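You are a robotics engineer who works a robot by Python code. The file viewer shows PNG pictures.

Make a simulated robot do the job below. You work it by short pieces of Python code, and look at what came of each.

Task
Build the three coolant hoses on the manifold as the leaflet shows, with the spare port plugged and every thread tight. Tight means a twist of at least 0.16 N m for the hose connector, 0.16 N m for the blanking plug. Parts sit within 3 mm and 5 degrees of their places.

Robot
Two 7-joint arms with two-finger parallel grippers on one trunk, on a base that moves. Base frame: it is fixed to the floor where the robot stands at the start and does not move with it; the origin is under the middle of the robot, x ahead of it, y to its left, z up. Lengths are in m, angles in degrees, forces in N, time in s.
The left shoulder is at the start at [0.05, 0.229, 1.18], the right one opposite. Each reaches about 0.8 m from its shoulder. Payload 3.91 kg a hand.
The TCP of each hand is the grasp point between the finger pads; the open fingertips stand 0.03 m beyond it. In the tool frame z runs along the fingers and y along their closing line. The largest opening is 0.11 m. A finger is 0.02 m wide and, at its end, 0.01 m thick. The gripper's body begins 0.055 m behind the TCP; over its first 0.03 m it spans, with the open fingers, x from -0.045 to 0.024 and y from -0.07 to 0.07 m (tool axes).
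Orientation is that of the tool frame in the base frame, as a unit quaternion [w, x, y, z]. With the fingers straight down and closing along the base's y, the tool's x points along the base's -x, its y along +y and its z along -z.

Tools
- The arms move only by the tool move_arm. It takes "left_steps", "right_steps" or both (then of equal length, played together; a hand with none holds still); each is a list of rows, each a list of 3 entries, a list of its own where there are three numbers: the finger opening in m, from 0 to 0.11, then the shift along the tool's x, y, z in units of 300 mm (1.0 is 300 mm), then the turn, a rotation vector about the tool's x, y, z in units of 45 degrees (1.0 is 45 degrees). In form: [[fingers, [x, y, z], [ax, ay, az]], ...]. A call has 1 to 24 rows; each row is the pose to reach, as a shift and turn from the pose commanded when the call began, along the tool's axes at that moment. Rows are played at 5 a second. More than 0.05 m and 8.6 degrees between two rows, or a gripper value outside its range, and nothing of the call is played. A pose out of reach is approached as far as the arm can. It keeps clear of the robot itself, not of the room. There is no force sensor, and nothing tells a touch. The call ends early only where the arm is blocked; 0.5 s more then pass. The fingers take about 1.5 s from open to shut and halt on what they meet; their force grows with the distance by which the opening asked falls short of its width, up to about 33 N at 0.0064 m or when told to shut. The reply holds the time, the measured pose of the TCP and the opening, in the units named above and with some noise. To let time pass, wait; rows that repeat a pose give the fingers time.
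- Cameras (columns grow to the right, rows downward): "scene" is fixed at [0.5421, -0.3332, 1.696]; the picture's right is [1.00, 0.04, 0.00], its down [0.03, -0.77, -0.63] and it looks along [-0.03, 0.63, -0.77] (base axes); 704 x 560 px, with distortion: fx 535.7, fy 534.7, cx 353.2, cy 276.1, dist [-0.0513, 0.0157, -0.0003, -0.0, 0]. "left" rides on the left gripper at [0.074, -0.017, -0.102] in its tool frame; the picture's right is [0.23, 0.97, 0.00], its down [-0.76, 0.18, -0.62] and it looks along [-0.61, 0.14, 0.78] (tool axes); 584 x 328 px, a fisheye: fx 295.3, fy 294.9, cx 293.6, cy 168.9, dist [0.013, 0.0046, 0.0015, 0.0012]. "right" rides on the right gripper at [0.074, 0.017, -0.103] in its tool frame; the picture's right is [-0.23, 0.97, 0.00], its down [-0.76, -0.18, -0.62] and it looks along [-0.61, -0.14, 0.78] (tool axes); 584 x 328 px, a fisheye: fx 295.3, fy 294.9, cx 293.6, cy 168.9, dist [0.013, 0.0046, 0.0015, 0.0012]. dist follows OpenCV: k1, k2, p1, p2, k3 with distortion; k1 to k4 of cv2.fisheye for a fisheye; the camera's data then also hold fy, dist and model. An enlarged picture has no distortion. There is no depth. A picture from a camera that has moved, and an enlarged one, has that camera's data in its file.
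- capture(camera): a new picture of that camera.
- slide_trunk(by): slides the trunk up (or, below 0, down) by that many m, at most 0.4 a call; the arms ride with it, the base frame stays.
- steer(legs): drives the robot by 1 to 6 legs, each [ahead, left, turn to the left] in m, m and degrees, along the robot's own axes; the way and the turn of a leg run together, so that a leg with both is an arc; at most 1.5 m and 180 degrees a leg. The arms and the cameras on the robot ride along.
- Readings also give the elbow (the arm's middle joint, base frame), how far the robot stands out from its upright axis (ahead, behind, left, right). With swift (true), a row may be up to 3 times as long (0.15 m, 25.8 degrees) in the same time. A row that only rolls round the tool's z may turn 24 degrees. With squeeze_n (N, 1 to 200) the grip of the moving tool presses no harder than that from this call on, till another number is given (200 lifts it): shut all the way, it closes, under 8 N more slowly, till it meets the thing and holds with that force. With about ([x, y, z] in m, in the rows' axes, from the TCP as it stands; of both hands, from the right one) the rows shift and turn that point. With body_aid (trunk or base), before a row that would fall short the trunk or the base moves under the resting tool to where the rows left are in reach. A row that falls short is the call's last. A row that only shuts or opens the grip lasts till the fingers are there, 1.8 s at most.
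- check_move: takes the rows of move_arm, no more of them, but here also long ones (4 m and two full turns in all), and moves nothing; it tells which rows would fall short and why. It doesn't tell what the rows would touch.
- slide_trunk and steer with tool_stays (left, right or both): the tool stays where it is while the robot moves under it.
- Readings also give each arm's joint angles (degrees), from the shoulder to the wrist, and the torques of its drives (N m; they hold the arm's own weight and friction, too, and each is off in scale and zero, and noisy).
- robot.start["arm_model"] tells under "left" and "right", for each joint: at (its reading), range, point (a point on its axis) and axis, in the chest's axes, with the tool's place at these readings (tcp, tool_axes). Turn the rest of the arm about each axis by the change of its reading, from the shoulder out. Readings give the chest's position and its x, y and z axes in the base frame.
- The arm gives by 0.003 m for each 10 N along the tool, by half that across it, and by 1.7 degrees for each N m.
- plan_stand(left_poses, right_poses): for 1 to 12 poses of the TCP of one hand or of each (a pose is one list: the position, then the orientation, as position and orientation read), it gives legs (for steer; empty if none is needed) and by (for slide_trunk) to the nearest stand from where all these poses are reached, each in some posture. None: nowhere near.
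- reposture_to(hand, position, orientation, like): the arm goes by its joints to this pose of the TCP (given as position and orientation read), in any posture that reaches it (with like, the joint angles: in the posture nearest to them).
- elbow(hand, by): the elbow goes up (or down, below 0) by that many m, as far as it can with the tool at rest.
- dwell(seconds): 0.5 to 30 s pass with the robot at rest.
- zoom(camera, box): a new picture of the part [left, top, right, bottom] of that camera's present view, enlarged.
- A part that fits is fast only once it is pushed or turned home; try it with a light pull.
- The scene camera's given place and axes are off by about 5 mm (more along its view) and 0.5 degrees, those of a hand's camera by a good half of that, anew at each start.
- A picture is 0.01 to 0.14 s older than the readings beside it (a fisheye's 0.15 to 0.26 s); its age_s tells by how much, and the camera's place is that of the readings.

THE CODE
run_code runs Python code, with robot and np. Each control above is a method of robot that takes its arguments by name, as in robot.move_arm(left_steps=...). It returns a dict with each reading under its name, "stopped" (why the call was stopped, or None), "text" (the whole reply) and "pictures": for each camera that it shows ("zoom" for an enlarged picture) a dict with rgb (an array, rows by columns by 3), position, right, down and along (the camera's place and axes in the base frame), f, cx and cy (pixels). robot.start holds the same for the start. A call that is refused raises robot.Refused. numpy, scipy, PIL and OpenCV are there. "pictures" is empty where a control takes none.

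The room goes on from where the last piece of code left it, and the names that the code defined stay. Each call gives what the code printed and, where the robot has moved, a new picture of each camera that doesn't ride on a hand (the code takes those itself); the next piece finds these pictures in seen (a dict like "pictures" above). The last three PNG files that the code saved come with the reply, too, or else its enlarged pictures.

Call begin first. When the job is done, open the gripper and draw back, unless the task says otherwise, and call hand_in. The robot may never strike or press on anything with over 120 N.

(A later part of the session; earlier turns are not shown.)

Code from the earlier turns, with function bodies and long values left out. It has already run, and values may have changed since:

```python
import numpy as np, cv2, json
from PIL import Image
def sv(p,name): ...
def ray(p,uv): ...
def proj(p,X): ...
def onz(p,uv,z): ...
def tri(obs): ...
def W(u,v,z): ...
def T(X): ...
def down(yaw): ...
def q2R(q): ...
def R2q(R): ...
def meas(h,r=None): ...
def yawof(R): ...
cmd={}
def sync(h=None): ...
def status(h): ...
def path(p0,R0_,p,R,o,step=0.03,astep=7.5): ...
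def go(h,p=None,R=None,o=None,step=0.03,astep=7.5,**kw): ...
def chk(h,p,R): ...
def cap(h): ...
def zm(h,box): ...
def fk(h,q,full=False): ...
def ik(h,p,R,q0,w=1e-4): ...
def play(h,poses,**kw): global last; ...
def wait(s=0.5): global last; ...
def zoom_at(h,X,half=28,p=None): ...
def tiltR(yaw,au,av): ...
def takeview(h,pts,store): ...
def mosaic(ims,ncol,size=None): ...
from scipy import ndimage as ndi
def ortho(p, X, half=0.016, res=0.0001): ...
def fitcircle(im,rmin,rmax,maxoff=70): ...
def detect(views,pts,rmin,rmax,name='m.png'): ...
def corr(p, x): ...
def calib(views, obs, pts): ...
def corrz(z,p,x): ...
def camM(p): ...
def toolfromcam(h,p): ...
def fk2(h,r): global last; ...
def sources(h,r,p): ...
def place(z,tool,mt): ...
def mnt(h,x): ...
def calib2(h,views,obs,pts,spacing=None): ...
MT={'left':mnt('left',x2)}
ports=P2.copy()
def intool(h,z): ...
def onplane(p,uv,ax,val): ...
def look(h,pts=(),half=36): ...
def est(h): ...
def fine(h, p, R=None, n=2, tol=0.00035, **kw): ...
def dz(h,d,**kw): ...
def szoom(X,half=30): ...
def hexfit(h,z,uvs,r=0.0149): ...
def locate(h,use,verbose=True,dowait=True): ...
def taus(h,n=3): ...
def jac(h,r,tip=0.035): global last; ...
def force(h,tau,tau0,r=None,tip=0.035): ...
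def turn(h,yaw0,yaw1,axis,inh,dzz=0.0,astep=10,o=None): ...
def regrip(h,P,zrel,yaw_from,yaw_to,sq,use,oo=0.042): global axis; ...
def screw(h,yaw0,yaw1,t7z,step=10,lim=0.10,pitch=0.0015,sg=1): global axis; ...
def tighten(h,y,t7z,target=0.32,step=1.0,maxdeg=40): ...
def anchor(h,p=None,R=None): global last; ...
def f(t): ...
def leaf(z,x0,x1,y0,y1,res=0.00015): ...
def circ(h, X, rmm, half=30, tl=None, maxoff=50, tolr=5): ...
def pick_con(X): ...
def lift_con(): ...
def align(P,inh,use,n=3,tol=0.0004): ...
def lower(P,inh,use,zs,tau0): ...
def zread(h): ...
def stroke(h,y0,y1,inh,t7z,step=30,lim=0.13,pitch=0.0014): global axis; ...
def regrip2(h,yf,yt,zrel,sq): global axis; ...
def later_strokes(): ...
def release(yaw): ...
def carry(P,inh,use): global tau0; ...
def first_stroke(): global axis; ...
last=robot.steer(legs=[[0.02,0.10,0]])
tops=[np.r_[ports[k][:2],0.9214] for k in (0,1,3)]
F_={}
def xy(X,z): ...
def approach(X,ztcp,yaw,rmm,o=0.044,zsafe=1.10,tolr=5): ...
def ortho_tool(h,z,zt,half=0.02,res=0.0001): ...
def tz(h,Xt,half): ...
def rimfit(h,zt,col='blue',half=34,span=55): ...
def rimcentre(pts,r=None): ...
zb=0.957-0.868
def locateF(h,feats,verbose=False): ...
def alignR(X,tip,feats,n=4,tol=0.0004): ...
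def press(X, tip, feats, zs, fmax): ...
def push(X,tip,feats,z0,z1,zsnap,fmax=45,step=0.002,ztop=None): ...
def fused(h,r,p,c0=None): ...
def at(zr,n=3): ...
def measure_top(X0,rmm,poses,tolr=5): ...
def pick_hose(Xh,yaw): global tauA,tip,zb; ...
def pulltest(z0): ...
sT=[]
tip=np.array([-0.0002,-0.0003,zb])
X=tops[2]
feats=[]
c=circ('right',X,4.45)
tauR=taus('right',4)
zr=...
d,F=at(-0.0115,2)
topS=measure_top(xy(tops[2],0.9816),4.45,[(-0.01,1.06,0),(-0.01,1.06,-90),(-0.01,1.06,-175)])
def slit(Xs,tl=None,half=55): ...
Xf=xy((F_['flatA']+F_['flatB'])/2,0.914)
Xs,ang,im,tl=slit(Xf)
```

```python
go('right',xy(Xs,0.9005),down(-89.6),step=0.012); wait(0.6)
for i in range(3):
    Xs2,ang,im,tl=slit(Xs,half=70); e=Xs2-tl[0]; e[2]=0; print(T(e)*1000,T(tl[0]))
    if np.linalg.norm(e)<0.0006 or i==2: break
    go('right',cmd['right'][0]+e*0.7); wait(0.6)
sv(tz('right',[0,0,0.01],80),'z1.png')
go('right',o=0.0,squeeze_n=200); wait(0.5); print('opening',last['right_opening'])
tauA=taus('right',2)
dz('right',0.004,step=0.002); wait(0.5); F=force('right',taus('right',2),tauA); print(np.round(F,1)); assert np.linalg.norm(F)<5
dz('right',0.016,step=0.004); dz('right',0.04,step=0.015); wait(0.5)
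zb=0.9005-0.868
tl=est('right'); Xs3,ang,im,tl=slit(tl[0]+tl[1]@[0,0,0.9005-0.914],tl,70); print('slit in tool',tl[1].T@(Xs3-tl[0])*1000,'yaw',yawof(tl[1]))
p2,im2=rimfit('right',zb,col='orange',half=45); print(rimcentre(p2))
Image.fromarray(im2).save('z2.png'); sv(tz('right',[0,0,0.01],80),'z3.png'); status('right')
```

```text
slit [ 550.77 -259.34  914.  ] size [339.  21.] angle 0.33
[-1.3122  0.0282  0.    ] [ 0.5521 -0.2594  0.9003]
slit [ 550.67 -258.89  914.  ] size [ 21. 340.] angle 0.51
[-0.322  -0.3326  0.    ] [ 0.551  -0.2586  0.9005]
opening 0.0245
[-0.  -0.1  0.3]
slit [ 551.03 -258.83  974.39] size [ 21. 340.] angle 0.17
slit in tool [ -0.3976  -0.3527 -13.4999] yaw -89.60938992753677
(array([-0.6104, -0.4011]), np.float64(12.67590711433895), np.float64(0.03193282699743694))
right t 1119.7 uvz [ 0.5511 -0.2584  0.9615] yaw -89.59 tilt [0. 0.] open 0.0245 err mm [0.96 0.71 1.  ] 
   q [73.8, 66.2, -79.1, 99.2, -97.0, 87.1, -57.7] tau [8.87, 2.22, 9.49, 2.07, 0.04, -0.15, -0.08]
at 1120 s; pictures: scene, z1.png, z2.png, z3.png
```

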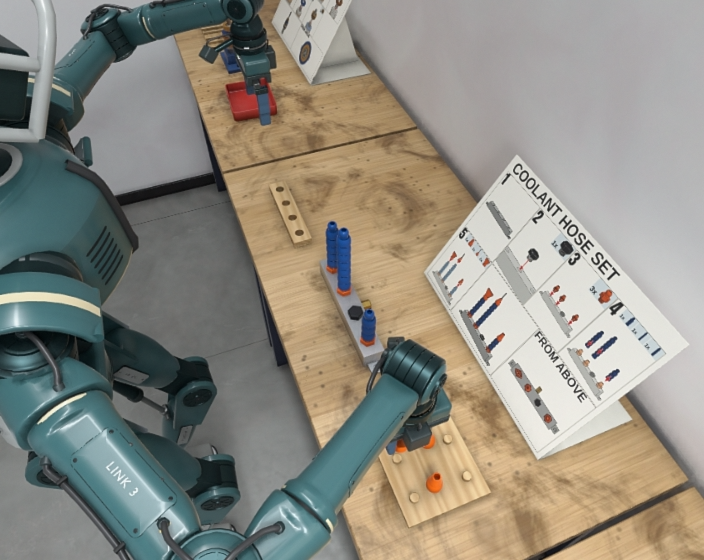

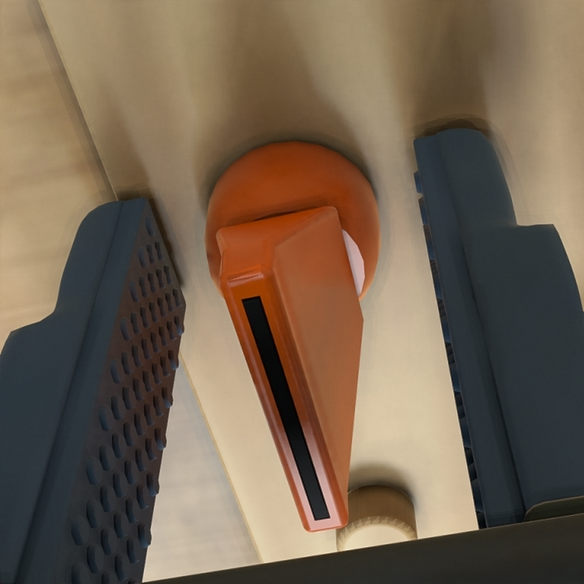

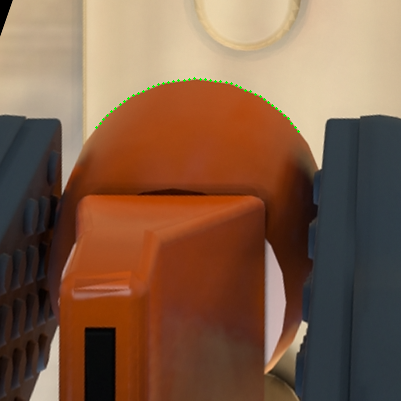

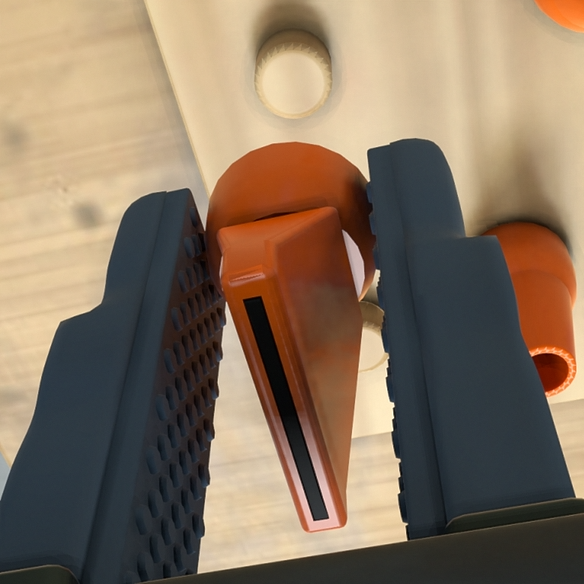

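```python
def onto(Xt,yaw,zsafe=1.14):
    global X,feats,tauR
    X=Xt; feats=[]
    go('right',xy(cmd['right'][0],zsafe)); go('right',xy(X,zsafe),down(yaw)); anchor('right',xy(X,max(X[2]+0.11,zsafe-0.02)),down(yaw)); wait(0.5)
    c=circ('right',X,4.45); print('ball seen',T(c['X']-X)*1000,c['r'],c['fr']); assert c['fr']<0.7 or np.linalg.norm(c['X']-X)<0.0015
    go('right',xy(X-down(yaw)@tip,X[2]+tip[2]+0.006),step=0.012)
    es=[]
    for zr in (0.006,0.004,0.002):
        go('right',xy(cmd['right'][0],X[2]+tip[2]+zr)); wait(0.5); t=est('right'); es.append(t[0]+t[1]@tip-X)
    e=np.mean(es,0); print('mean off',T(e)[:2]*1000); e[2]=0
    if np.linalg.norm(e)>0.0004: go('right',cmd['right'][0]-e*0.7)
    wait(0.5); tauR=taus('right',4); status('right')
    return press(X,tip,feats,[0.001,-0.001,-0.003,-0.006,-0.009,-0.011,-0.013],2.5)
tip=np.array([-0.0004,-0.00038,zb])
zr,F=onto(xy(tops[0],1.0216),-89.5)
sv(tz('right',[0,0,0.02],85),'z1.png'); sv(cap('right'),'r.png')
```

```text
ball seen [-0.446 -0.029  0.   ] 4.4544647444295835 1.0
mean off [ 0.7361 -0.0962]
right t 1132.5 uvz [0.5843 0.1331 1.0562] yaw -89.59 tilt [0. 0.] open 0.0245 err mm [1.08 1.04 0.1 ] 
   q [94.2, 6.2, -88.0, 75.2, -86.6, 93.4, -21.1] tau [11.96, 0.03, 9.37, 1.49, 0.05, -0.1, -0.07]
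  cmd 1.0 est [0.15 0.38 1.04] n 0 read 1.1 F [ 0.2 -0.  -0.5]
  cmd -1.0 est [ 0.46  0.1  -0.8 ] n 0 read -0.5 F [ 0.1 -0.   0.1]
  cmd -3.0 est [ 0.43 -0.2  -2.91] n 0 read -2.7 F [ 0.1  0.1 -0.2]
  cmd -6.0 est [-0.12 -0.5  -5.45] n 0 read -4.7 F [-0.2 -0.3  2.5]
at 1138 s; pictures: scene, z1.png, r.png
```

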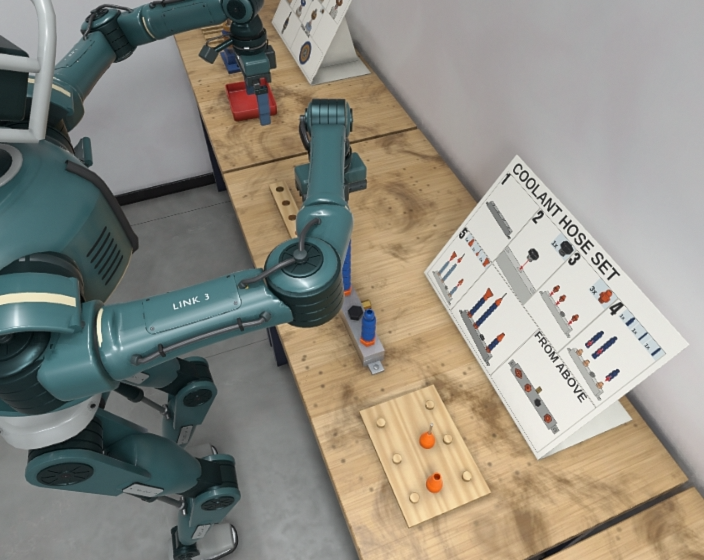

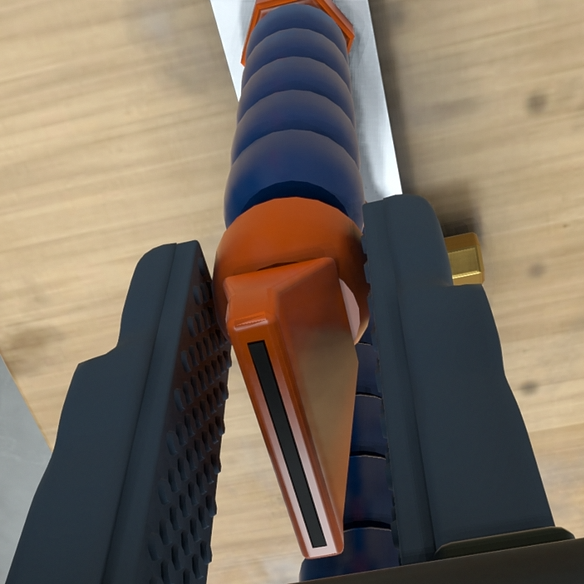

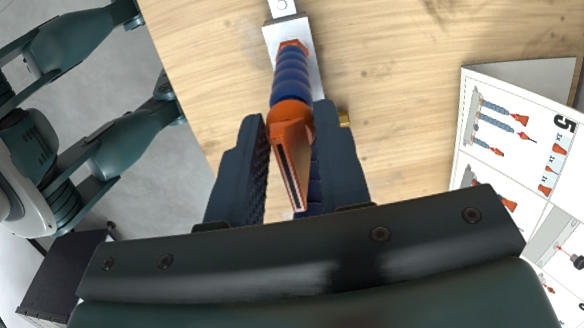

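```python
for zr in (-0.006,-0.007,-0.008):
    d,F=at(zr,3)
    if F[2]>6: break
sv(tz('right',[0,0,0.035],50),'z1.png')
```

```text
cmd -6.0 est [-0.12 -0.5  -5.47] n 0 read -4.7 F [-0.1 -0.5  2.4]
  cmd -7.0 est [-0.42 -0.37 -6.57] n 0 read -5.9 F [-0.1 -0.4  3.7]
  cmd -8.0 est [-0.3  -0.22 -7.36] n 0 read -6.4 F [ 0.2 -0.5  5.7]
at 1144 s; pictures: scene, z1.png
```

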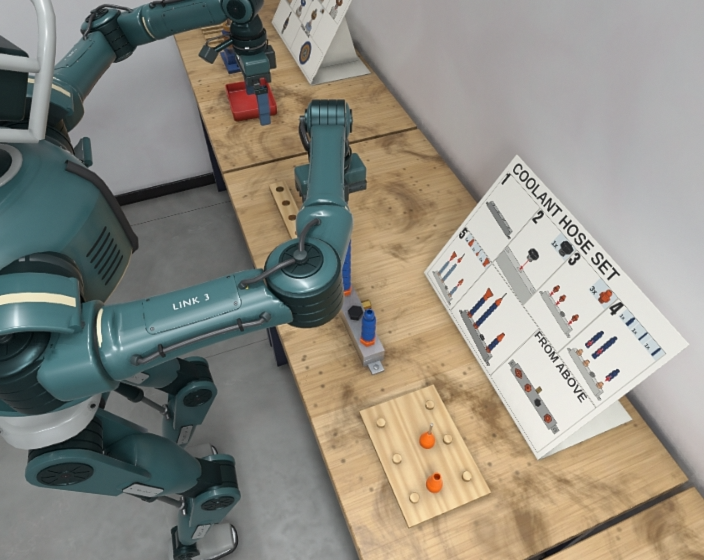

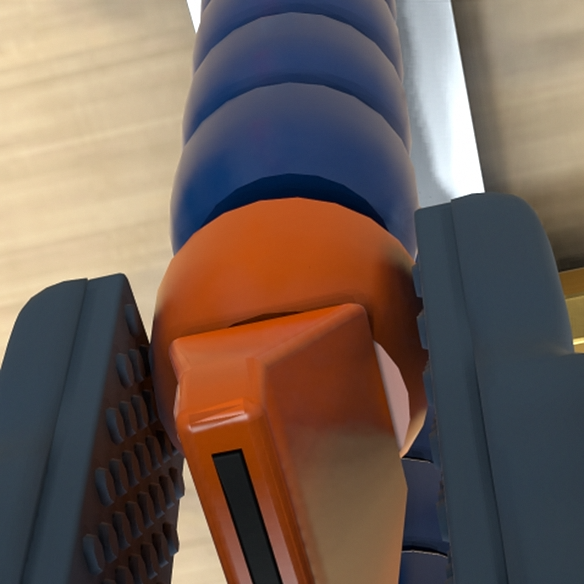

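```python
def arcs(show=None):
    # heights (tool z) at which the hose's near side shows its steps, along the line that faces the camera
    z=intool('right',tz('right',[0,0,0.05],60)); c=MT['right'][0].copy(); c[2]=0; c/=np.linalg.norm(c)
    zs=np.arange(0.015,0.125,0.00005); base=np.array([tip[0],tip[1],0])+c*0.0122
    prof=0
    for s in (-0.0006,-0.0003,0,0.0003,0.0006):
        uv=proj(z,base+np.array([-c[1],c[0],0])*s+np.c_[0*zs,0*zs,zs])
        prof=prof+np.stack([ndi.map_coordinates(z['rgb'][...,k].astype(float),[uv[:,1],uv[:,0]],order=1) for k in range(3)],1)/5
    g=np.linalg.norm(ndi.gaussian_filter1d(prof,5,axis=0,order=1),axis=1)
    from scipy.signal import find_peaks
    pk,_=find_peaks(g,height=0.5,distance=40)
    return np.round(zs[pk]*1000,2)
print('now',arcs())
for zr in (-0.006,-0.004,-0.002,-0.004,-0.006,-0.008):
    d,F=at(zr,2); print('      ',arcs())
```

```text
now [ 33.2   35.45  38.15  59.55  62.6   79.7   83.45  99.9  104.35 120.05]
  cmd -6.0 est [-0.64 -0.1  -6.15] n 0 read -6.4 F [0.3 0.  3. ]
       [ 33.2   35.55  38.15  59.6   62.7   79.8   83.55 100.05 104.2  120.2 ]
  cmd -4.0 est [-1.17 -0.12 -6.  ] n 0 read -5.7 F [ 2.  -0.8 -1.8]
       [ 15.3   33.2   35.45  38.8   60.3   63.4   80.65  84.4  101.   105.35 121.25]
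  cmd -2.0 est [-0.8   0.88 -2.27] n 0 read -2.8 F [ 0.1  0.1 -0.6]
       [ 15.3   33.25  39.75  61.05  64.15  81.1   84.8  101.15 105.5  121.2 ]
  cmd -4.0 est [-0.77 -0.11 -3.79] n 0 read -3.5 F [ 0.2 -2.4  1.2]
       [ 33.25  39.85  61.35  64.5   81.6   85.35 101.9  106.3  122.15]
  cmd -6.0 est [-0.27  0.35 -5.57] n 0 read -4.9 F [-0.7 -4.1  2.9]
       [ 15.3   33.2   35.6   38.9   60.45  63.6   80.75  84.45 101.1  105.45 121.3 ]
  cmd -8.0 est [-0.35  0.5  -5.15] n 0 read -5.2 F [-0.8 -4.3  5.2]
       [ 15.35  33.2   35.5   38.25  59.75  62.9   80.05  83.75 100.3  104.8  120.65]
at 1153 s; pictures: scene, 2771_zoom.png, 2778_zoom.png, 2785_zoom.png
```

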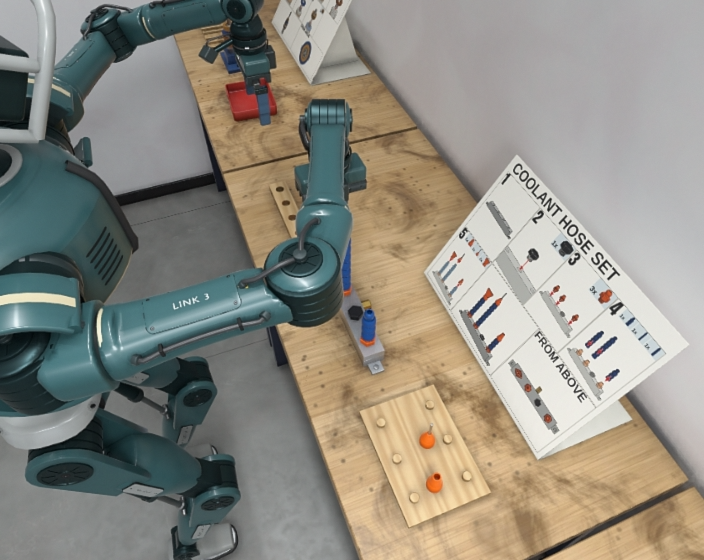

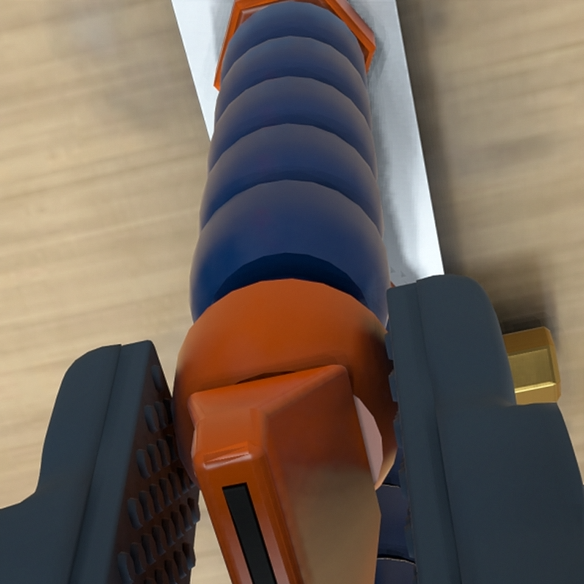

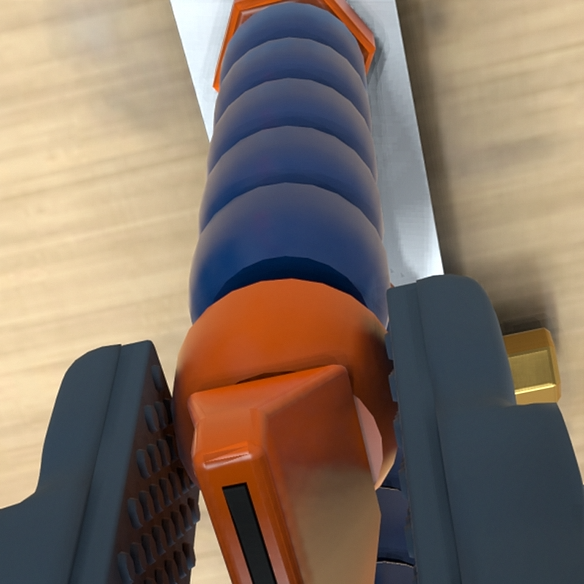

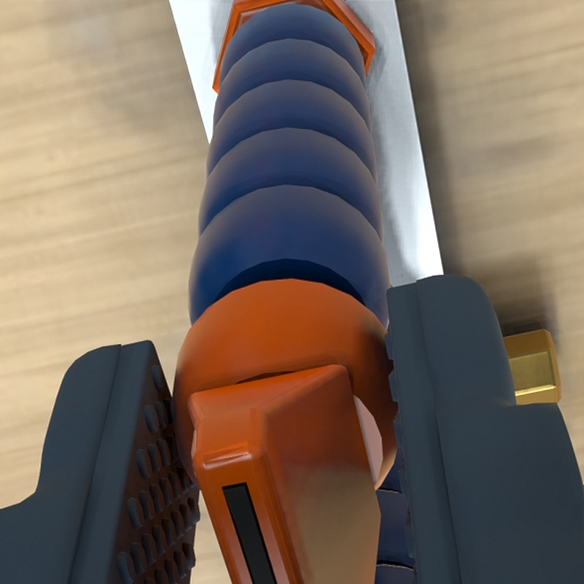

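```python
def relax(F,g=0.00013):
    e=W(F[0],F[1],0)*g
    if np.linalg.norm(e)>0.00025: go('right',cmd['right'][0]+e)
relax(F)
for zr in (-0.008,-0.009,-0.010,-0.011,-0.012,-0.013,-0.014):
    d,F=at(zr,2); a=arcs(); print('      ',a[a>30]); relax(F)
    if F[2]>13: break
sv(tz('right',[0,0,0.035],50),'z1.png')
```

```text
cmd -8.0 est [ 0.08 -0.05 -5.48] n 0 read -5.5 F [ 0.1 -2.   4.3]
       [ 33.2   35.5   38.25  59.65  62.8   79.85  83.55 100.05 104.4  120.15]
  cmd -9.0 est [-0.07 -0.18 -5.66] n 0 read -5.7 F [ 0.3 -1.9  5.8]
       [ 33.2   35.5   38.1   59.5   62.55  79.65  83.35  99.75 104.   119.8 ]
  cmd -10.0 est [ 0.19 -0.3  -5.93] n 0 read -5.9 F [ 0.2 -2.   7.5]
       [ 33.2   35.45  37.8   59.15  62.3   79.25  82.95  99.35 103.75 119.45 124.4 ]
  cmd -11.0 est [-0.43 -0.36 -6.58] n 0 read -6.6 F [ 1.   0.  10.1]
       [ 33.2   35.4   37.55  58.85  62.    78.9   82.65  98.9  103.35 118.95]
  cmd -12.0 est [-0.61 -0.8  -7.44] n 0 read -7.4 F [ 1.5  0.3 10.4]
       [ 33.2   36.95  58.2   61.3   78.25  81.9   98.25 102.55 118.15]
  cmd -13.0 est [-0.45 -0.1  -7.72] n 0 read -7.7 F [ 0.7 -1.3 11.9]
       [ 33.2   36.65  57.9   60.9   77.85  81.5   97.85 117.65]
  cmd -14.0 est [-0.31 -0.1  -7.59] n 0 read -7.6 F [ 0.8 -0.2 12.9]
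       [ 33.2   36.3   57.5   60.6   77.45  81.1   97.4  101.8  117.15]
at 1163 s; pictures: scene, z1.png
```

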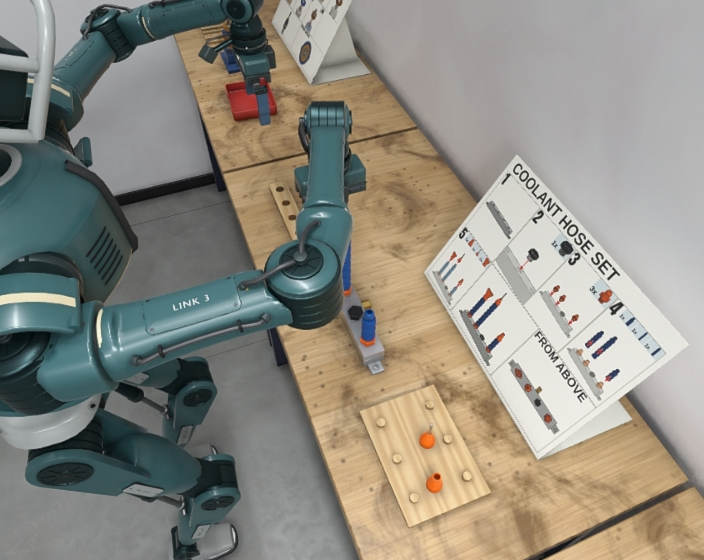

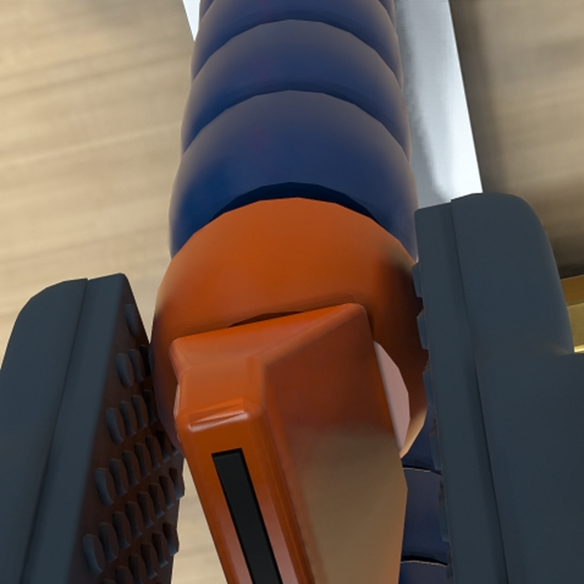

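```python
def gap(a):
    b=a[(a>73-4)&(a<82)]
    return b[0]-40-a[a>30][0] if len(b) else None
for i in range(12):
    zr-=0.0013
    d,F=at(zr,2); a=arcs(); print('      ',a[a>30],'gap',gap(a)); relax(F*0.7)
    if F[2]>32 or (gap(a) is not None and gap(a)<0.5): break
sv(tz('right',[0,0,0.035],50),'z1.png')
```

```text
cmd -15.3 est [-0.44 -0.55 -8.1 ] n 0 read -8.1 F [ 1.  -0.1 15.5]
       [ 33.2   35.9   57.05  60.1   76.95  80.6   96.75 101.15 116.5 ] gap 3.75
  cmd -16.6 est [ 0.21  0.03 -8.52] n 0 read -8.5 F [ 1.  -0.3 17.7]
       [ 33.2   35.5   56.55  59.55  76.4   80.05  96.15 100.4  115.85] gap 3.200000000000003
  cmd -17.9 est [  0.55  -0.57 -12.61] n 0 read -12.7 F [-1.2 -1.8 12.5]
       [ 33.15  35.5   52.8   55.65  72.7   76.25  92.6   96.8  112.4  117.3 ] gap -0.44999999999999574
at 1168 s; pictures: scene, z1.png
```

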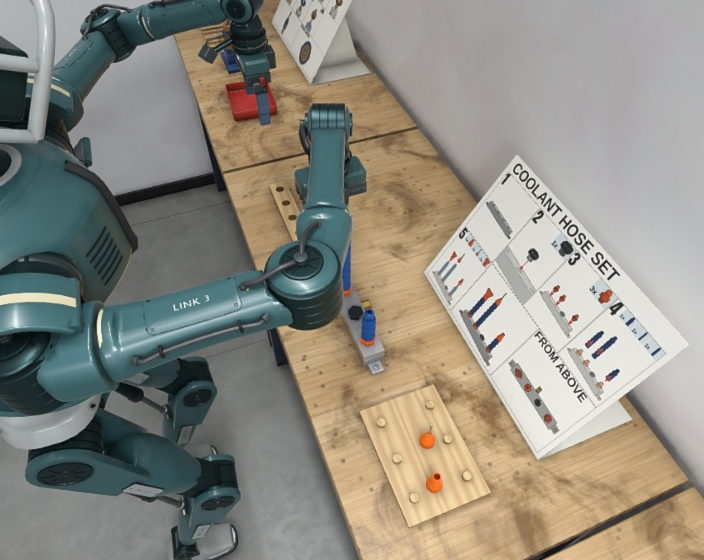

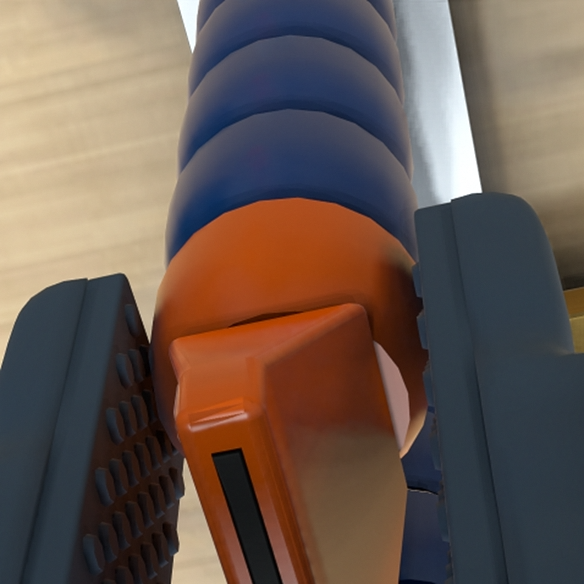

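```python
d,F=at(-0.021,2); a=arcs(); print(gap(a)); relax(F*0.5)
ok=pulltest(-0.0135); a=arcs(); print(ok,gap(a))
d,F=at(-0.016,1); d,F=at(-0.0128,2); relax(F)
tl=est('right'); Xs3,ang,im,tl=slit(tl[0]+tl[1]@[0,0,0.9005-0.914],tl,70)
if ok:
    go('right',o=0.044); wait(0.5); sv(tz('right',[0,0,0.02],85),'z1.png')
    dz('right',0.06,step=0.012); dz('right',0.025); anchor('right',xy(tops[0],1.125),down(-90)); wait(0.5)
    Xs4,ang,im,tl=slit(xy(tops[0],1.056)); Image.fromarray(im).save('z2.png'); sv(cap('right'),'r.png')
```

```text
cmd -21.0 est [  0.43  -0.32 -13.2 ] n 0 read -13.2 F [-0.6 -0.6 17.7]
-0.9999999999999929
  cmd -13.5 est [ -0.19  -0.14 -13.2 ] n 0 read -12.7 F [ 0.5 -0.5  2.5]
  cmd -12.5 est [ -0.12  -0.59 -12.59] n 0 read -12.7 F [ 0.4 -0.2 -0.5]
  cmd -11.8 est [ -0.2   -0.86 -12.14] n 0 read -12.7 F [-0.1 -0.2 -2.8]
  cmd -11.1 est [ -0.57  -0.45 -11.71] n 0 read -12.6 F [-0.7 -0.3 -5.7]
holds
True -0.14999999999999858
  cmd -16.0 est [ -0.08  -0.42 -12.64] n 0 read -12.6 F [-2.3 -0.8  5.5]
  cmd -12.8 est [ -0.02  -1.04 -12.84] n 0 read -12.9 F [ 0.2  0.7 -0.4]
slit [ 583.37  130.47 1054.76] size [ 18. 340.] angle 0.15
slit [ 583.22  131.69 1056.  ] size [ 17. 337.] angle 0.16
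at 1184 s; pictures: scene, z1.png, z2.png, r.png
```

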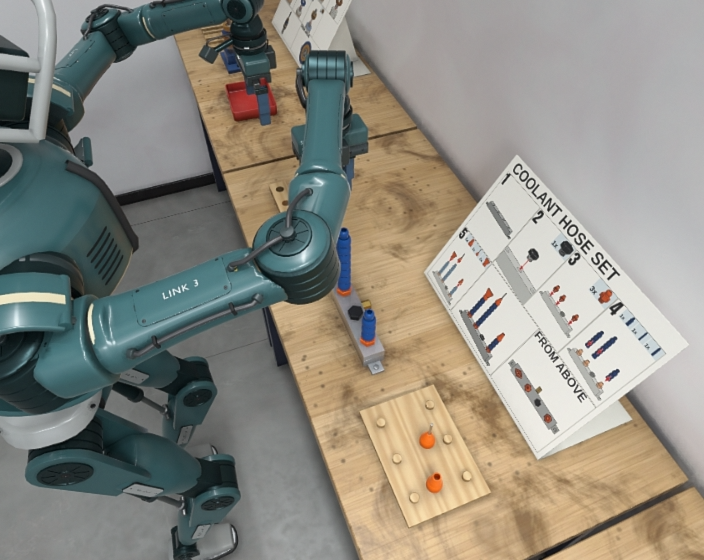

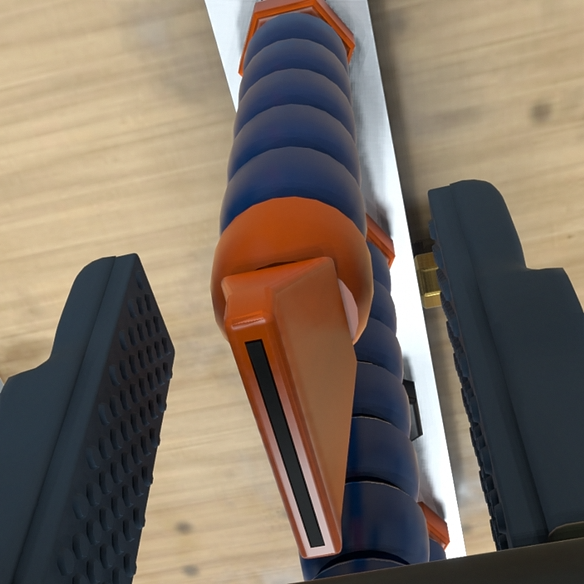

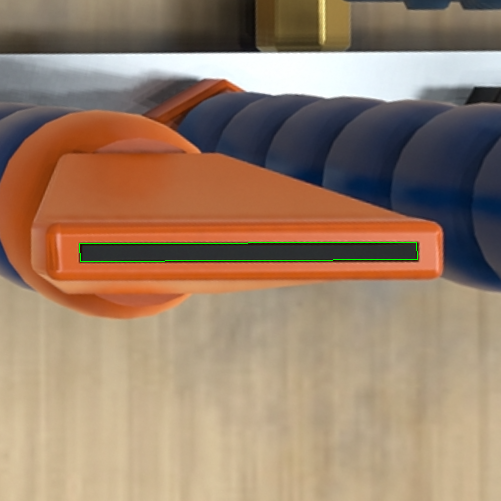

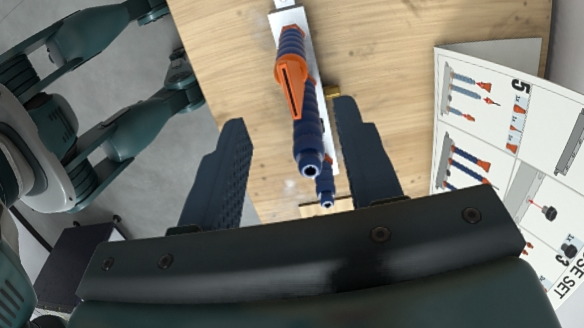

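```python
go('right',xy(cmd['right'][0],1.14)); go('right',W(0.59,-0.29,1.14),down(-20)); anchor('right',xy(F_['round'],0.97),down(-20)); wait(0.5)
sv(cap('right'),'r.png')
c=circ('right',F_['round'],4.2,tolr=10); print(T(c['X']),c['r'],c['fr']); Image.fromarray(c['im']).save('z2.png')
sv(zm('scene',[350,385,500,530]),'z3.png')
```

```text
[ 0.5891 -0.3161  0.9055] 4.973624283830788 1.0
at 1190 s; pictures: scene, r.png, z2.png, z3.png
```

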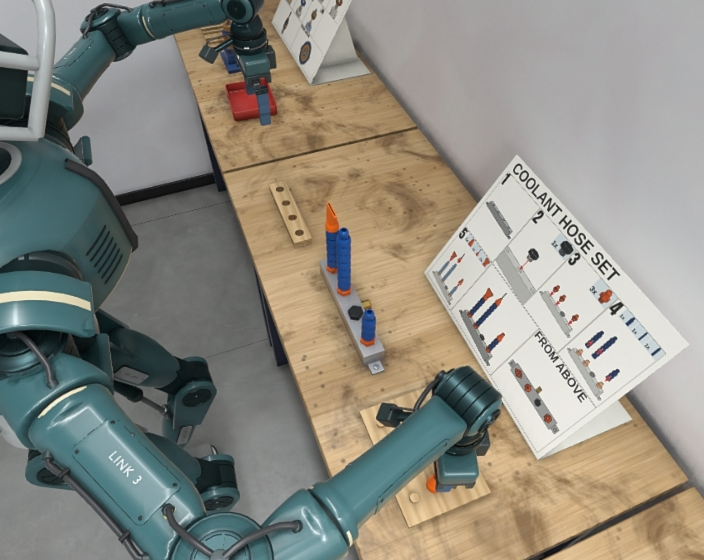

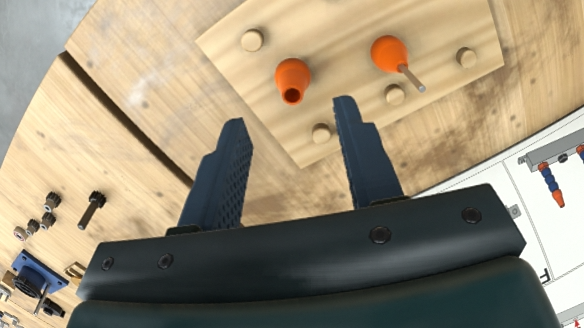

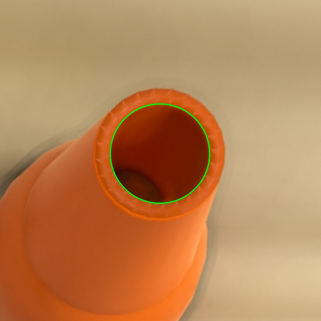

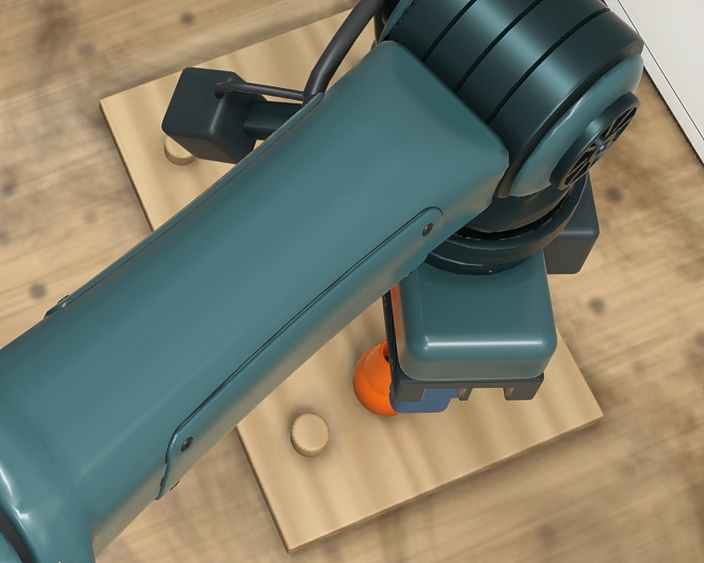

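```python
def pick_nozzle(Xn,yaw):
    global tip,zb,tauA
    zb=0.9005-0.868
    go('right',o=0.04); go('right',xy(Xn,0.9005),down(yaw),step=0.012); wait(0.6)
    for i in range(3):
        p2,im2=rimfit('right',zb,col='orange',half=45,span=45); b=rimcentre(p2,126.8); print('rim in tool',b,rimcentre(p2))
        e=cmd['right'][1]@np.r_[(b[0]-[-0.2,0])/1000,0]
        if np.linalg.norm(e)<0.0007 or i==2: break
        assert np.linalg.norm(e)<0.003
        go('right',cmd['right'][0]+e*0.7); wait(0.6)
    sv(tz('right',[0,0,0.01],80),'z1.png')
    go('right',o=0.0,squeeze_n=200); wait(0.5); print('opening',last['right_opening'])
    tauA=taus('right',2)
    dz('right',0.004,step=0.002); wait(0.5); F=force('right',taus('right',2),tauA); print(np.round(F,1)); assert np.linalg.norm(F)<5
    dz('right',0.016,step=0.004); dz('right',0.04,step=0.015); wait(0.5)
    p2,im2=rimfit('right',zb,col='orange',half=45); b=rimcentre(p2,126.8); print('lifted',b,rimcentre(p2))
    tip=np.r_[(b[0]+[0.2,0])/1000,zb]; assert np.linalg.norm(tip[:2])<0.002
    sv(tz('right',[0,0,0.01],80),'z2.png')
pick_nozzle(c['X']+W(-0.0002,0,0),-20)
tl=est('right'); c2=circ('right',tl[0]+tl[1]@[0,0,-0.0055],5.0,half=40,tl=tl); print('top',tl[1].T@(c2['X']-tl[0])*1000,c2['r'],c2['fr'])
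zr,F=onto(xy(tops[2],0.9816),0,zsafe=1.10)
a=arcs(); print(a); sv(tz('right',[0,0,0.035],60),'z3.png')
```

```text
rim in tool (array([-0.2878, -0.5867]), 12.68, np.float64(0.03169999641461264)) (array([-0.3462, -0.5891]), np.float64(12.73306002496344), np.float64(0.031300070624349995))
opening 0.0242
[-0.2 -0.2  0.2]
lifted (array([-0.2887, -0.4438]), 12.68, np.float64(0.036007426841145204)) (array([-0.4172, -0.4463]), np.float64(12.791537781057727), np.float64(0.03207799394558305))
top [-0.1548 -0.4215 -5.5005] 5.0206053129955714 0.7
ball seen [-0.0532  0.029   0.    ] 4.455788144900945 1.0
mean off [-0.9491 -0.1371]
right t 1210.8 uvz [ 0.5851 -0.0466  1.0166] yaw -0.16 tilt [0.02 0.11] open 0.0242 err mm [0.01 1.3  0.5 ] 
   q [85.5, 36.0, -83.8, 94.8, -93.2, 93.8, -121.2] tau [11.5, -0.32, 9.91, 1.64, 0.12, -0.12, -0.04]
  cmd 1.0 est [0.08 0.51 0.94] n 0 read 0.9 F [-0.1  0.1  0.6]
  cmd -1.0 est [ 0.33  0.39 -1.06] n 0 read -1.1 F [-0.   0.1  0.4]
  cmd -3.0 est [ 0.5   0.42 -2.86] n 0 read -2.6 F [ 0.1 -0.   0. ]
  cmd -6.0 est [ 0.7  -0.28 -5.64] n 0 read -5.1 F [-0.3 -0.8  3.1]
[ 33.15  35.85  39.05  49.75  60.6   63.9   80.8   84.8  101.15 105.05 110.4  119.6  123.3 ]
at 1217 s; pictures: scene, z1.png, z2.png, z3.png
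```

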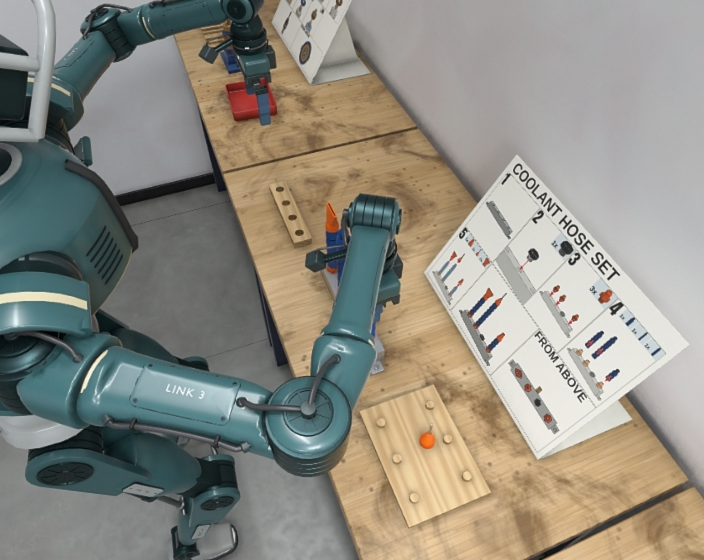

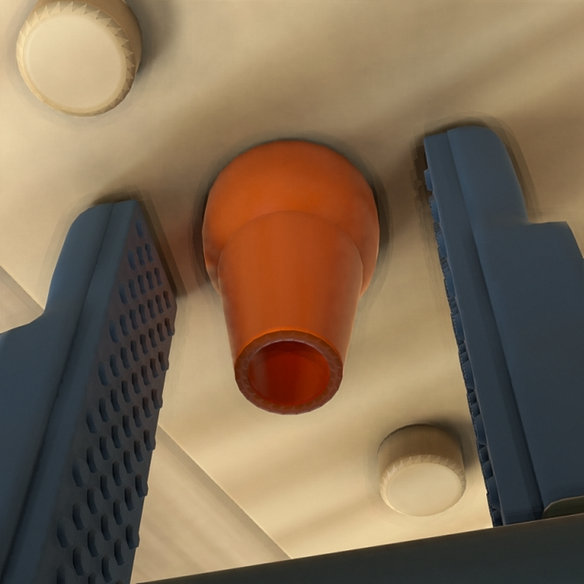

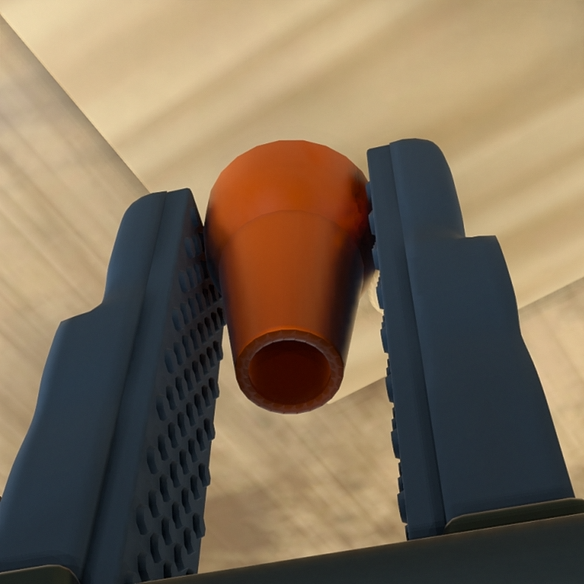

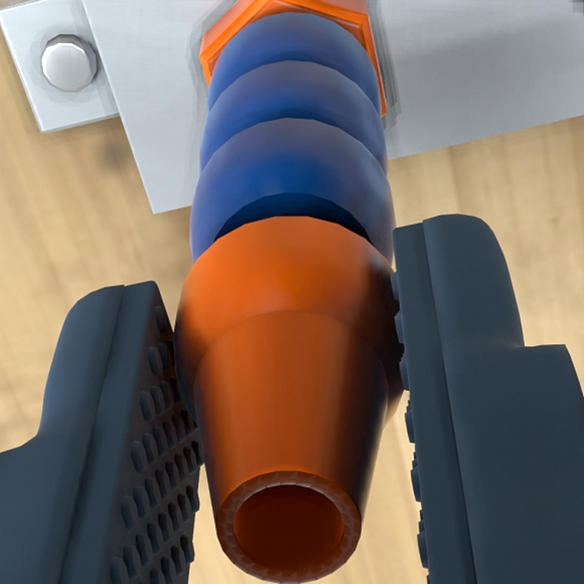

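```python
def gap(a):
    a=a[a>31]; b=a[(a>70)&(a<82.5)]
    return round(float(b[0]-40-a[0]),2) if len(b) else None
def snap(zr):
    for i in range(16):
        zr-=0.0012
        d,F=at(zr,2); a=arcs(); g=gap(a); print('      gap',g,a[(a>30)&(a<86)]); relax(F*0.7)
        if g is not None and g<0.7 and d[2]<-0.0105: return zr,True
        if F[2]>30 or np.hypot(F[0],F[1])>7: return zr,False
    return zr,False
zr,done=snap(zr)
if done:
    d,F=at(min(zr,-0.0205),2); relax(F*0.5)
    ok=pulltest(-0.0135); print(ok,gap(arcs()))
sv(tz('right',[0,0,0.035],60),'z3.png')
```

```text
cmd -7.2 est [ 0.65 -0.31 -6.51] n 0 read -5.5 F [-0.4 -1.   4.3]
      gap 7.15 [33.15 35.75 38.45 49.6  60.   63.25 80.3  84.25]
  cmd -8.4 est [ 0.65 -0.3  -5.81] n 0 read -5.9 F [-0.3 -1.   5.5]
      gap 6.9 [33.15 35.7  38.15 59.75 62.95 80.05 83.95]
  cmd -9.6 est [ 0.8  -0.27 -5.92] n 0 read -5.9 F [-0.5 -1.3  8.1]
      gap 6.7 [33.15 35.7  37.9  59.45 62.6  79.85 83.7 ]
  cmd -10.8 est [ 0.23  0.12 -5.48] n 0 read -5.5 F [ 1.1 -1.9  9. ]
      gap 6.65 [33.15 35.7  37.8  59.4  62.65 79.8  83.75]
  cmd -12.0 est [ 0.49 -0.02 -5.75] n 0 read -5.8 F [ 0.8 -2.3 10.2]
      gap 6.4 [33.15 37.55 59.1  62.3  79.55 83.5 ]
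  cmd -13.2 est [ 1.09 -0.3  -7.49] n 0 read -7.5 F [-0.9 -2.  11.9]
      gap 5.6 [33.15 36.7  58.3  61.5  78.75 82.65]
  cmd -14.4 est [ 0.97 -0.   -7.7 ] n 0 read -7.7 F [-2.4 -4.6 14.6]
      gap 5.25 [33.1  36.3  57.85 61.   78.35 82.3 ]
  cmd -15.6 est [ 0.97 -0.24 -7.98] n 0 read -8.0 F [-1.4 -2.6 15.1]
      gap 5.2 [33.1 36.2 57.8 61.  78.3 82.2]
  cmd -16.8 est [ 1.2  -0.37 -8.36] n 0 read -8.4 F [-1.4 -2.8 16.5]
      gap 4.85 [33.1  35.8  57.4  60.7  77.95 81.8 ]
  cmd -18.0 est [  1.2   -0.27 -11.24] n 0 read -11.3 F [-0.9 -1.8 13.4]
      gap 1.8 [33.1  35.55 54.4  57.55 74.9  78.6 ]
  cmd -19.2 est [  0.81  -0.01 -12.19] n 0 read -12.2 F [-0.8 -2.2 13.6]
      gap 0.9 [33.1  35.6  53.55 56.65 74.   77.8 ]
  cmd -20.4 est [  1.46  -0.36 -13.08] n 0 read -13.1 F [-3.8 -2.2 15.9]
      gap 0.35 [33.1  35.6  53.   56.05 73.45 77.1 ]
  cmd -20.5 est [  1.38  -0.64 -12.84] n 0 read -12.8 F [-1.6 -2.5 15.1]
  cmd -13.5 est [  0.66  -0.63 -13.22] n 0 read -12.8 F [0.8 0.6 3.1]
  cmd -12.5 est [  0.25  -0.17 -12.63] n 0 read -12.8 F [0.5 0.4 0.2]
  cmd -11.8 est [  0.03  -0.03 -12.23] n 0 read -12.8 F [-0.   0.4 -3. ]
  cmd -11.1 est [  0.32  -0.27 -11.8 ] n 0 read -12.9 F [-0.6  0.5 -5.9]
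holds
True -0.0
at 1245 s; pictures: scene, z3.png
```

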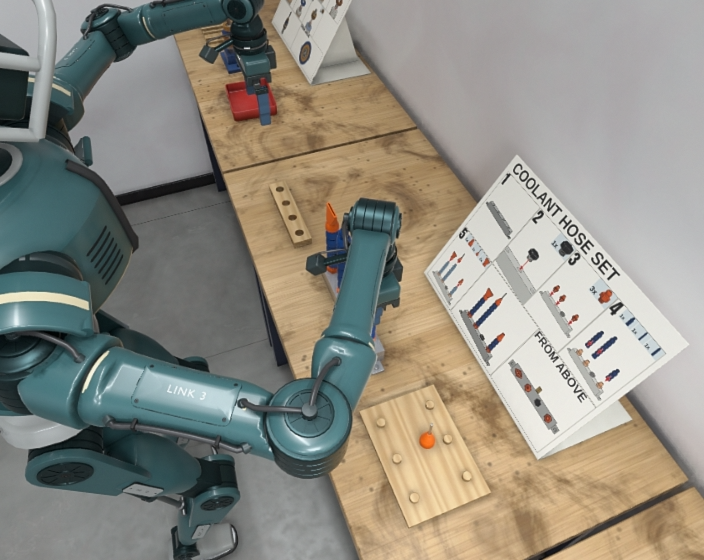

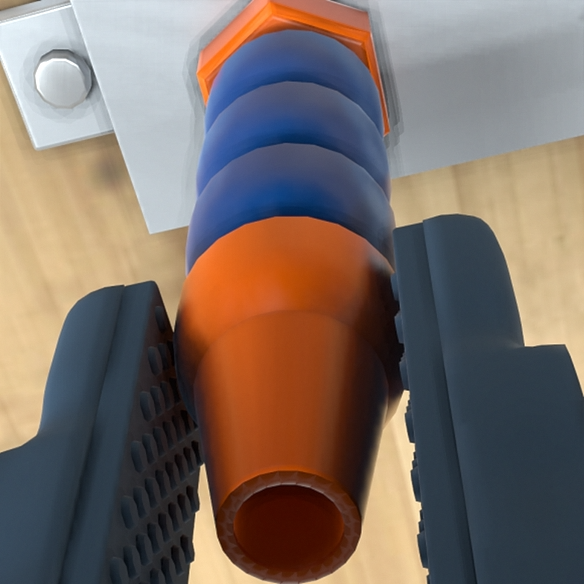

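```python
def firm(z0,fmax=29):
    zr=z0; net=np.zeros(3)
    for i in range(12):
        d,F=at(zr,2); a=arcs(); print('      gap',gap(a),a[(a>30)])
        p0=cmd['right'][0].copy(); relax(F*0.7); net+=cmd['right'][0]-p0
        if F[2]>fmax or np.hypot(F[0],F[1])>7: break
        zr-=0.002
    # ease off, giving back the side trims on the way
    go('right',xy(cmd['right'][0]-net*0.5,X[2]+tip[2]+(zr-0.013)/2),step=0.002); wait(0.5)
    go('right',cmd['right'][0]-net*0.3)
    d,F=at(-0.0145,2); relax(F)
    return pulltest(-0.0135)
ok=firm(-0.017); print(ok,gap(arcs()))
sv(tz('right',[0,0,0.035],60),'z3.png')
```

```text
cmd -17.0 est [  0.73  -0.04 -12.9 ] n 0 read -12.9 F [-2.3 -1.7  7.7]
      gap 0.25 [ 33.1   35.6   52.9   55.9   73.35  77.05  93.9   97.85 103.   110.6  113.8  119.5 ]
  cmd -19.0 est [  0.43  -0.68 -12.92] n 0 read -12.9 F [-0.3 -0.5 10.9]
      gap 0.4 [ 33.1   35.6   52.95  55.95  73.5   77.2   94.1   98.05 103.4  112.5  114.7  119.75]
  cmd -21.0 est [  1.06  -0.69 -12.93] n 0 read -12.9 F [-0.4 -1.1 15. ]
      gap 0.6 [ 33.1   35.6   42.7   53.05  56.15  73.7   77.5   94.55  98.4  101.7  103.7  112.85 114.85 120.1 ]
  cmd -23.0 est [  1.54  -0.44 -12.57] n 0 read -12.6 F [-1.1 -1.9 18.5]
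      gap 0.85 [ 33.1   35.6   53.1   56.25  73.95  77.75  95.05  98.85 104.15 113.3  115.3  117.85 121.  ]
  cmd -25.0 est [  1.69  -0.21 -12.68] n 0 read -12.7 F [-1.8 -2.5 22.6]
      gap 0.95 [ 33.1   35.6   53.05  56.25  74.05  77.9   95.25  99.05 104.35 112.25 115.5  118.   120.65]
  cmd -27.0 est [  2.02  -0.46 -14.22] n 0 read -14.3 F [-2.2 -2.9 24.8]
      gap 1.1 [ 32.4   34.95  52.4   55.4   73.5   77.25  94.8   98.65 104.   113.25 115.35 117.7  120.75]
  cmd -29.0 est [  1.59  -0.41 -15.08] n 0 read -15.1 F [-1.4 -1.3 25. ]
      gap -1.25 [ 31.    33.45  51.05  54.05  72.2   75.95  93.6   97.5  102.7  113.85 115.85 120.05]
  cmd -31.0 est [  2.01  -0.46 -17.21] n 0 read -17.3 F [-1.2 -1.1 24.8]
      gap 2.5 [ 31.2   48.85  51.75  70.    73.7   91.4   95.3  100.6  109.95 112.05 117.6 ]
  cmd -33.0 est [  2.03  -0.33 -20.16] n 0 read -20.2 F [-1.5 -1.  25.1]
      gap -15.3 [ 47.15  50.05  68.3   71.85  89.7   93.6   98.85 106.9  110.1  115.55]
  cmd -35.0 est [  2.32  -0.71 -21.25] n 0 read -21.3 F [-1.3 -1.2 25.3]
      gap -15.2 [ 45.8   48.75  67.    70.6   88.4   92.2   97.55 108.75 114.35]
  cmd -37.0 est [  2.23  -0.15 -21.26] n 0 read -21.3 F [-2.1 -1.8 29.3]
      gap -15.05 [ 45.75  48.75  67.05  70.7   88.55  92.45  97.7  108.9  114.5 ]
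  cmd -14.5 est [ -0.08  -0.94 -20.16] n 0 read -20.2 F [  5.2   4.9 -13.6]
  cmd -13.5 est [  0.04  -0.78 -17.7 ] n 0 read -17.5 F [  0.5   1.4 -13.8]
holds
True -16.15
at 1269 s; pictures: scene, z3.png
```

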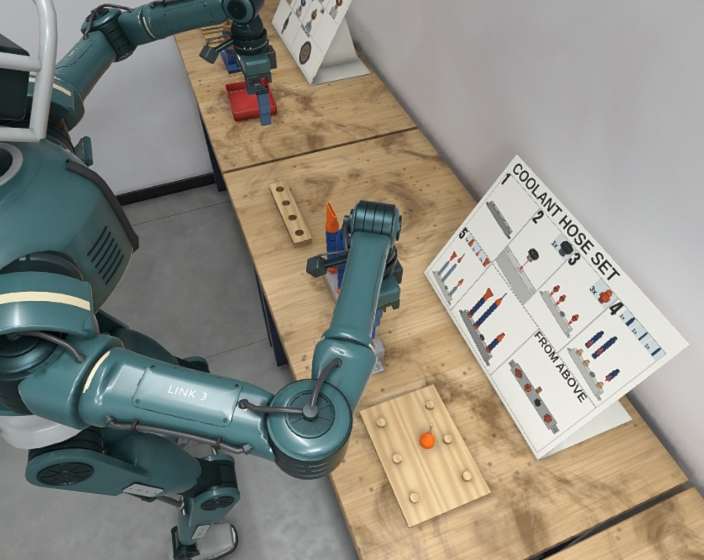

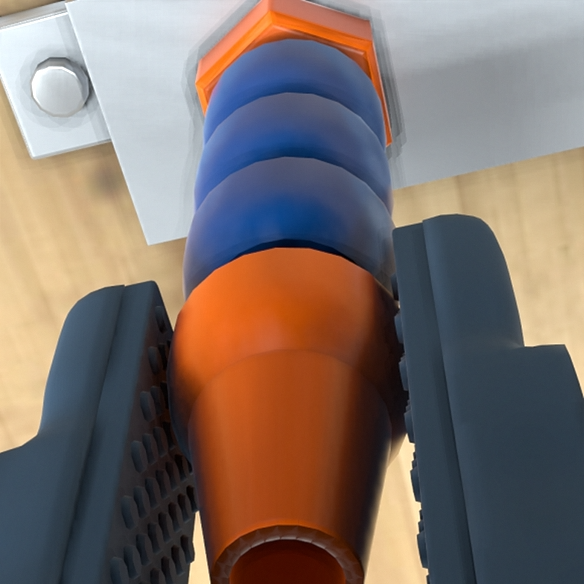

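```python
d,F=at(-0.018,2); print(arcs())
for zr in (-0.021,-0.0235,-0.025,-0.0265,-0.028,-0.0295,-0.031):
    d,F=at(zr,2); print('     ',arcs()); relax(F*0.7)
    if F[2]>20.5: break
sv(tz('right',[0,0,0.035],60),'z3.png')
```

```text
cmd -18.0 est [  1.    -0.48 -17.81] n 0 read -17.5 F [-1.3 -0.3 -0.2]
[ 25.75  27.85  38.3   48.95  51.9   69.45  72.9   90.    94.    97.2   99.2  106.8  110.15 115.7 ]
  cmd -21.0 est [  0.93  -0.35 -17.52] n 0 read -17.5 F [-1.3 -0.7  6.4]
      [ 25.75  27.85  49.    51.95  69.6   73.1   90.2   94.2   99.45 107.   110.35 115.85]
  cmd -23.5 est [  1.33  -0.23 -17.55] n 0 read -17.5 F [-1.9 -1.6 10.1]
      [ 25.75  27.85  49.05  52.05  69.7   73.4   90.5   94.4   99.65 110.4  115.95]
  cmd -25.0 est [  1.56  -0.73 -17.73] n 0 read -17.7 F [-2.9 -1.9 13.1]
      [ 25.75  29.05  48.75  51.7   69.5   73.05  90.3   94.2   99.5  110.4  115.8 ]
  cmd -26.5 est [  1.47  -0.31 -19.45] n 0 read -19.4 F [-3.2 -2.4 13.6]
      [ 25.7   28.1   36.8   46.85  49.75  67.6   71.1   88.45  92.3   95.6   97.6  108.3  111.3  114.1 ]
  cmd -28.0 est [  1.56  -0.13 -20.49] n 0 read -20.5 F [-0.6 -2.5 13.6]
      [ 25.7   28.1   45.9   48.75  66.65  70.2   87.55  91.4   94.55  96.6  104.5  107.65 112.9 ]
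  cmd -29.5 est [  1.45  -0.13 -20.46] n 0 read -20.5 F [-0.2 -1.2 17.5]
      [ 25.7   28.1   45.75  48.7   66.6   70.15  87.55  91.4   94.5   96.6  107.55 112.85]
  cmd -31.0 est [  1.73  -0.16 -20.56] n 0 read -20.6 F [-1.7 -3.6 19.5]
      [ 25.7   28.1   45.75  48.7   66.6   70.1   87.65  91.5   94.7   96.7  104.5  107.75 110.3  112.95]
at 1282 s; pictures: scene, z3.png
```

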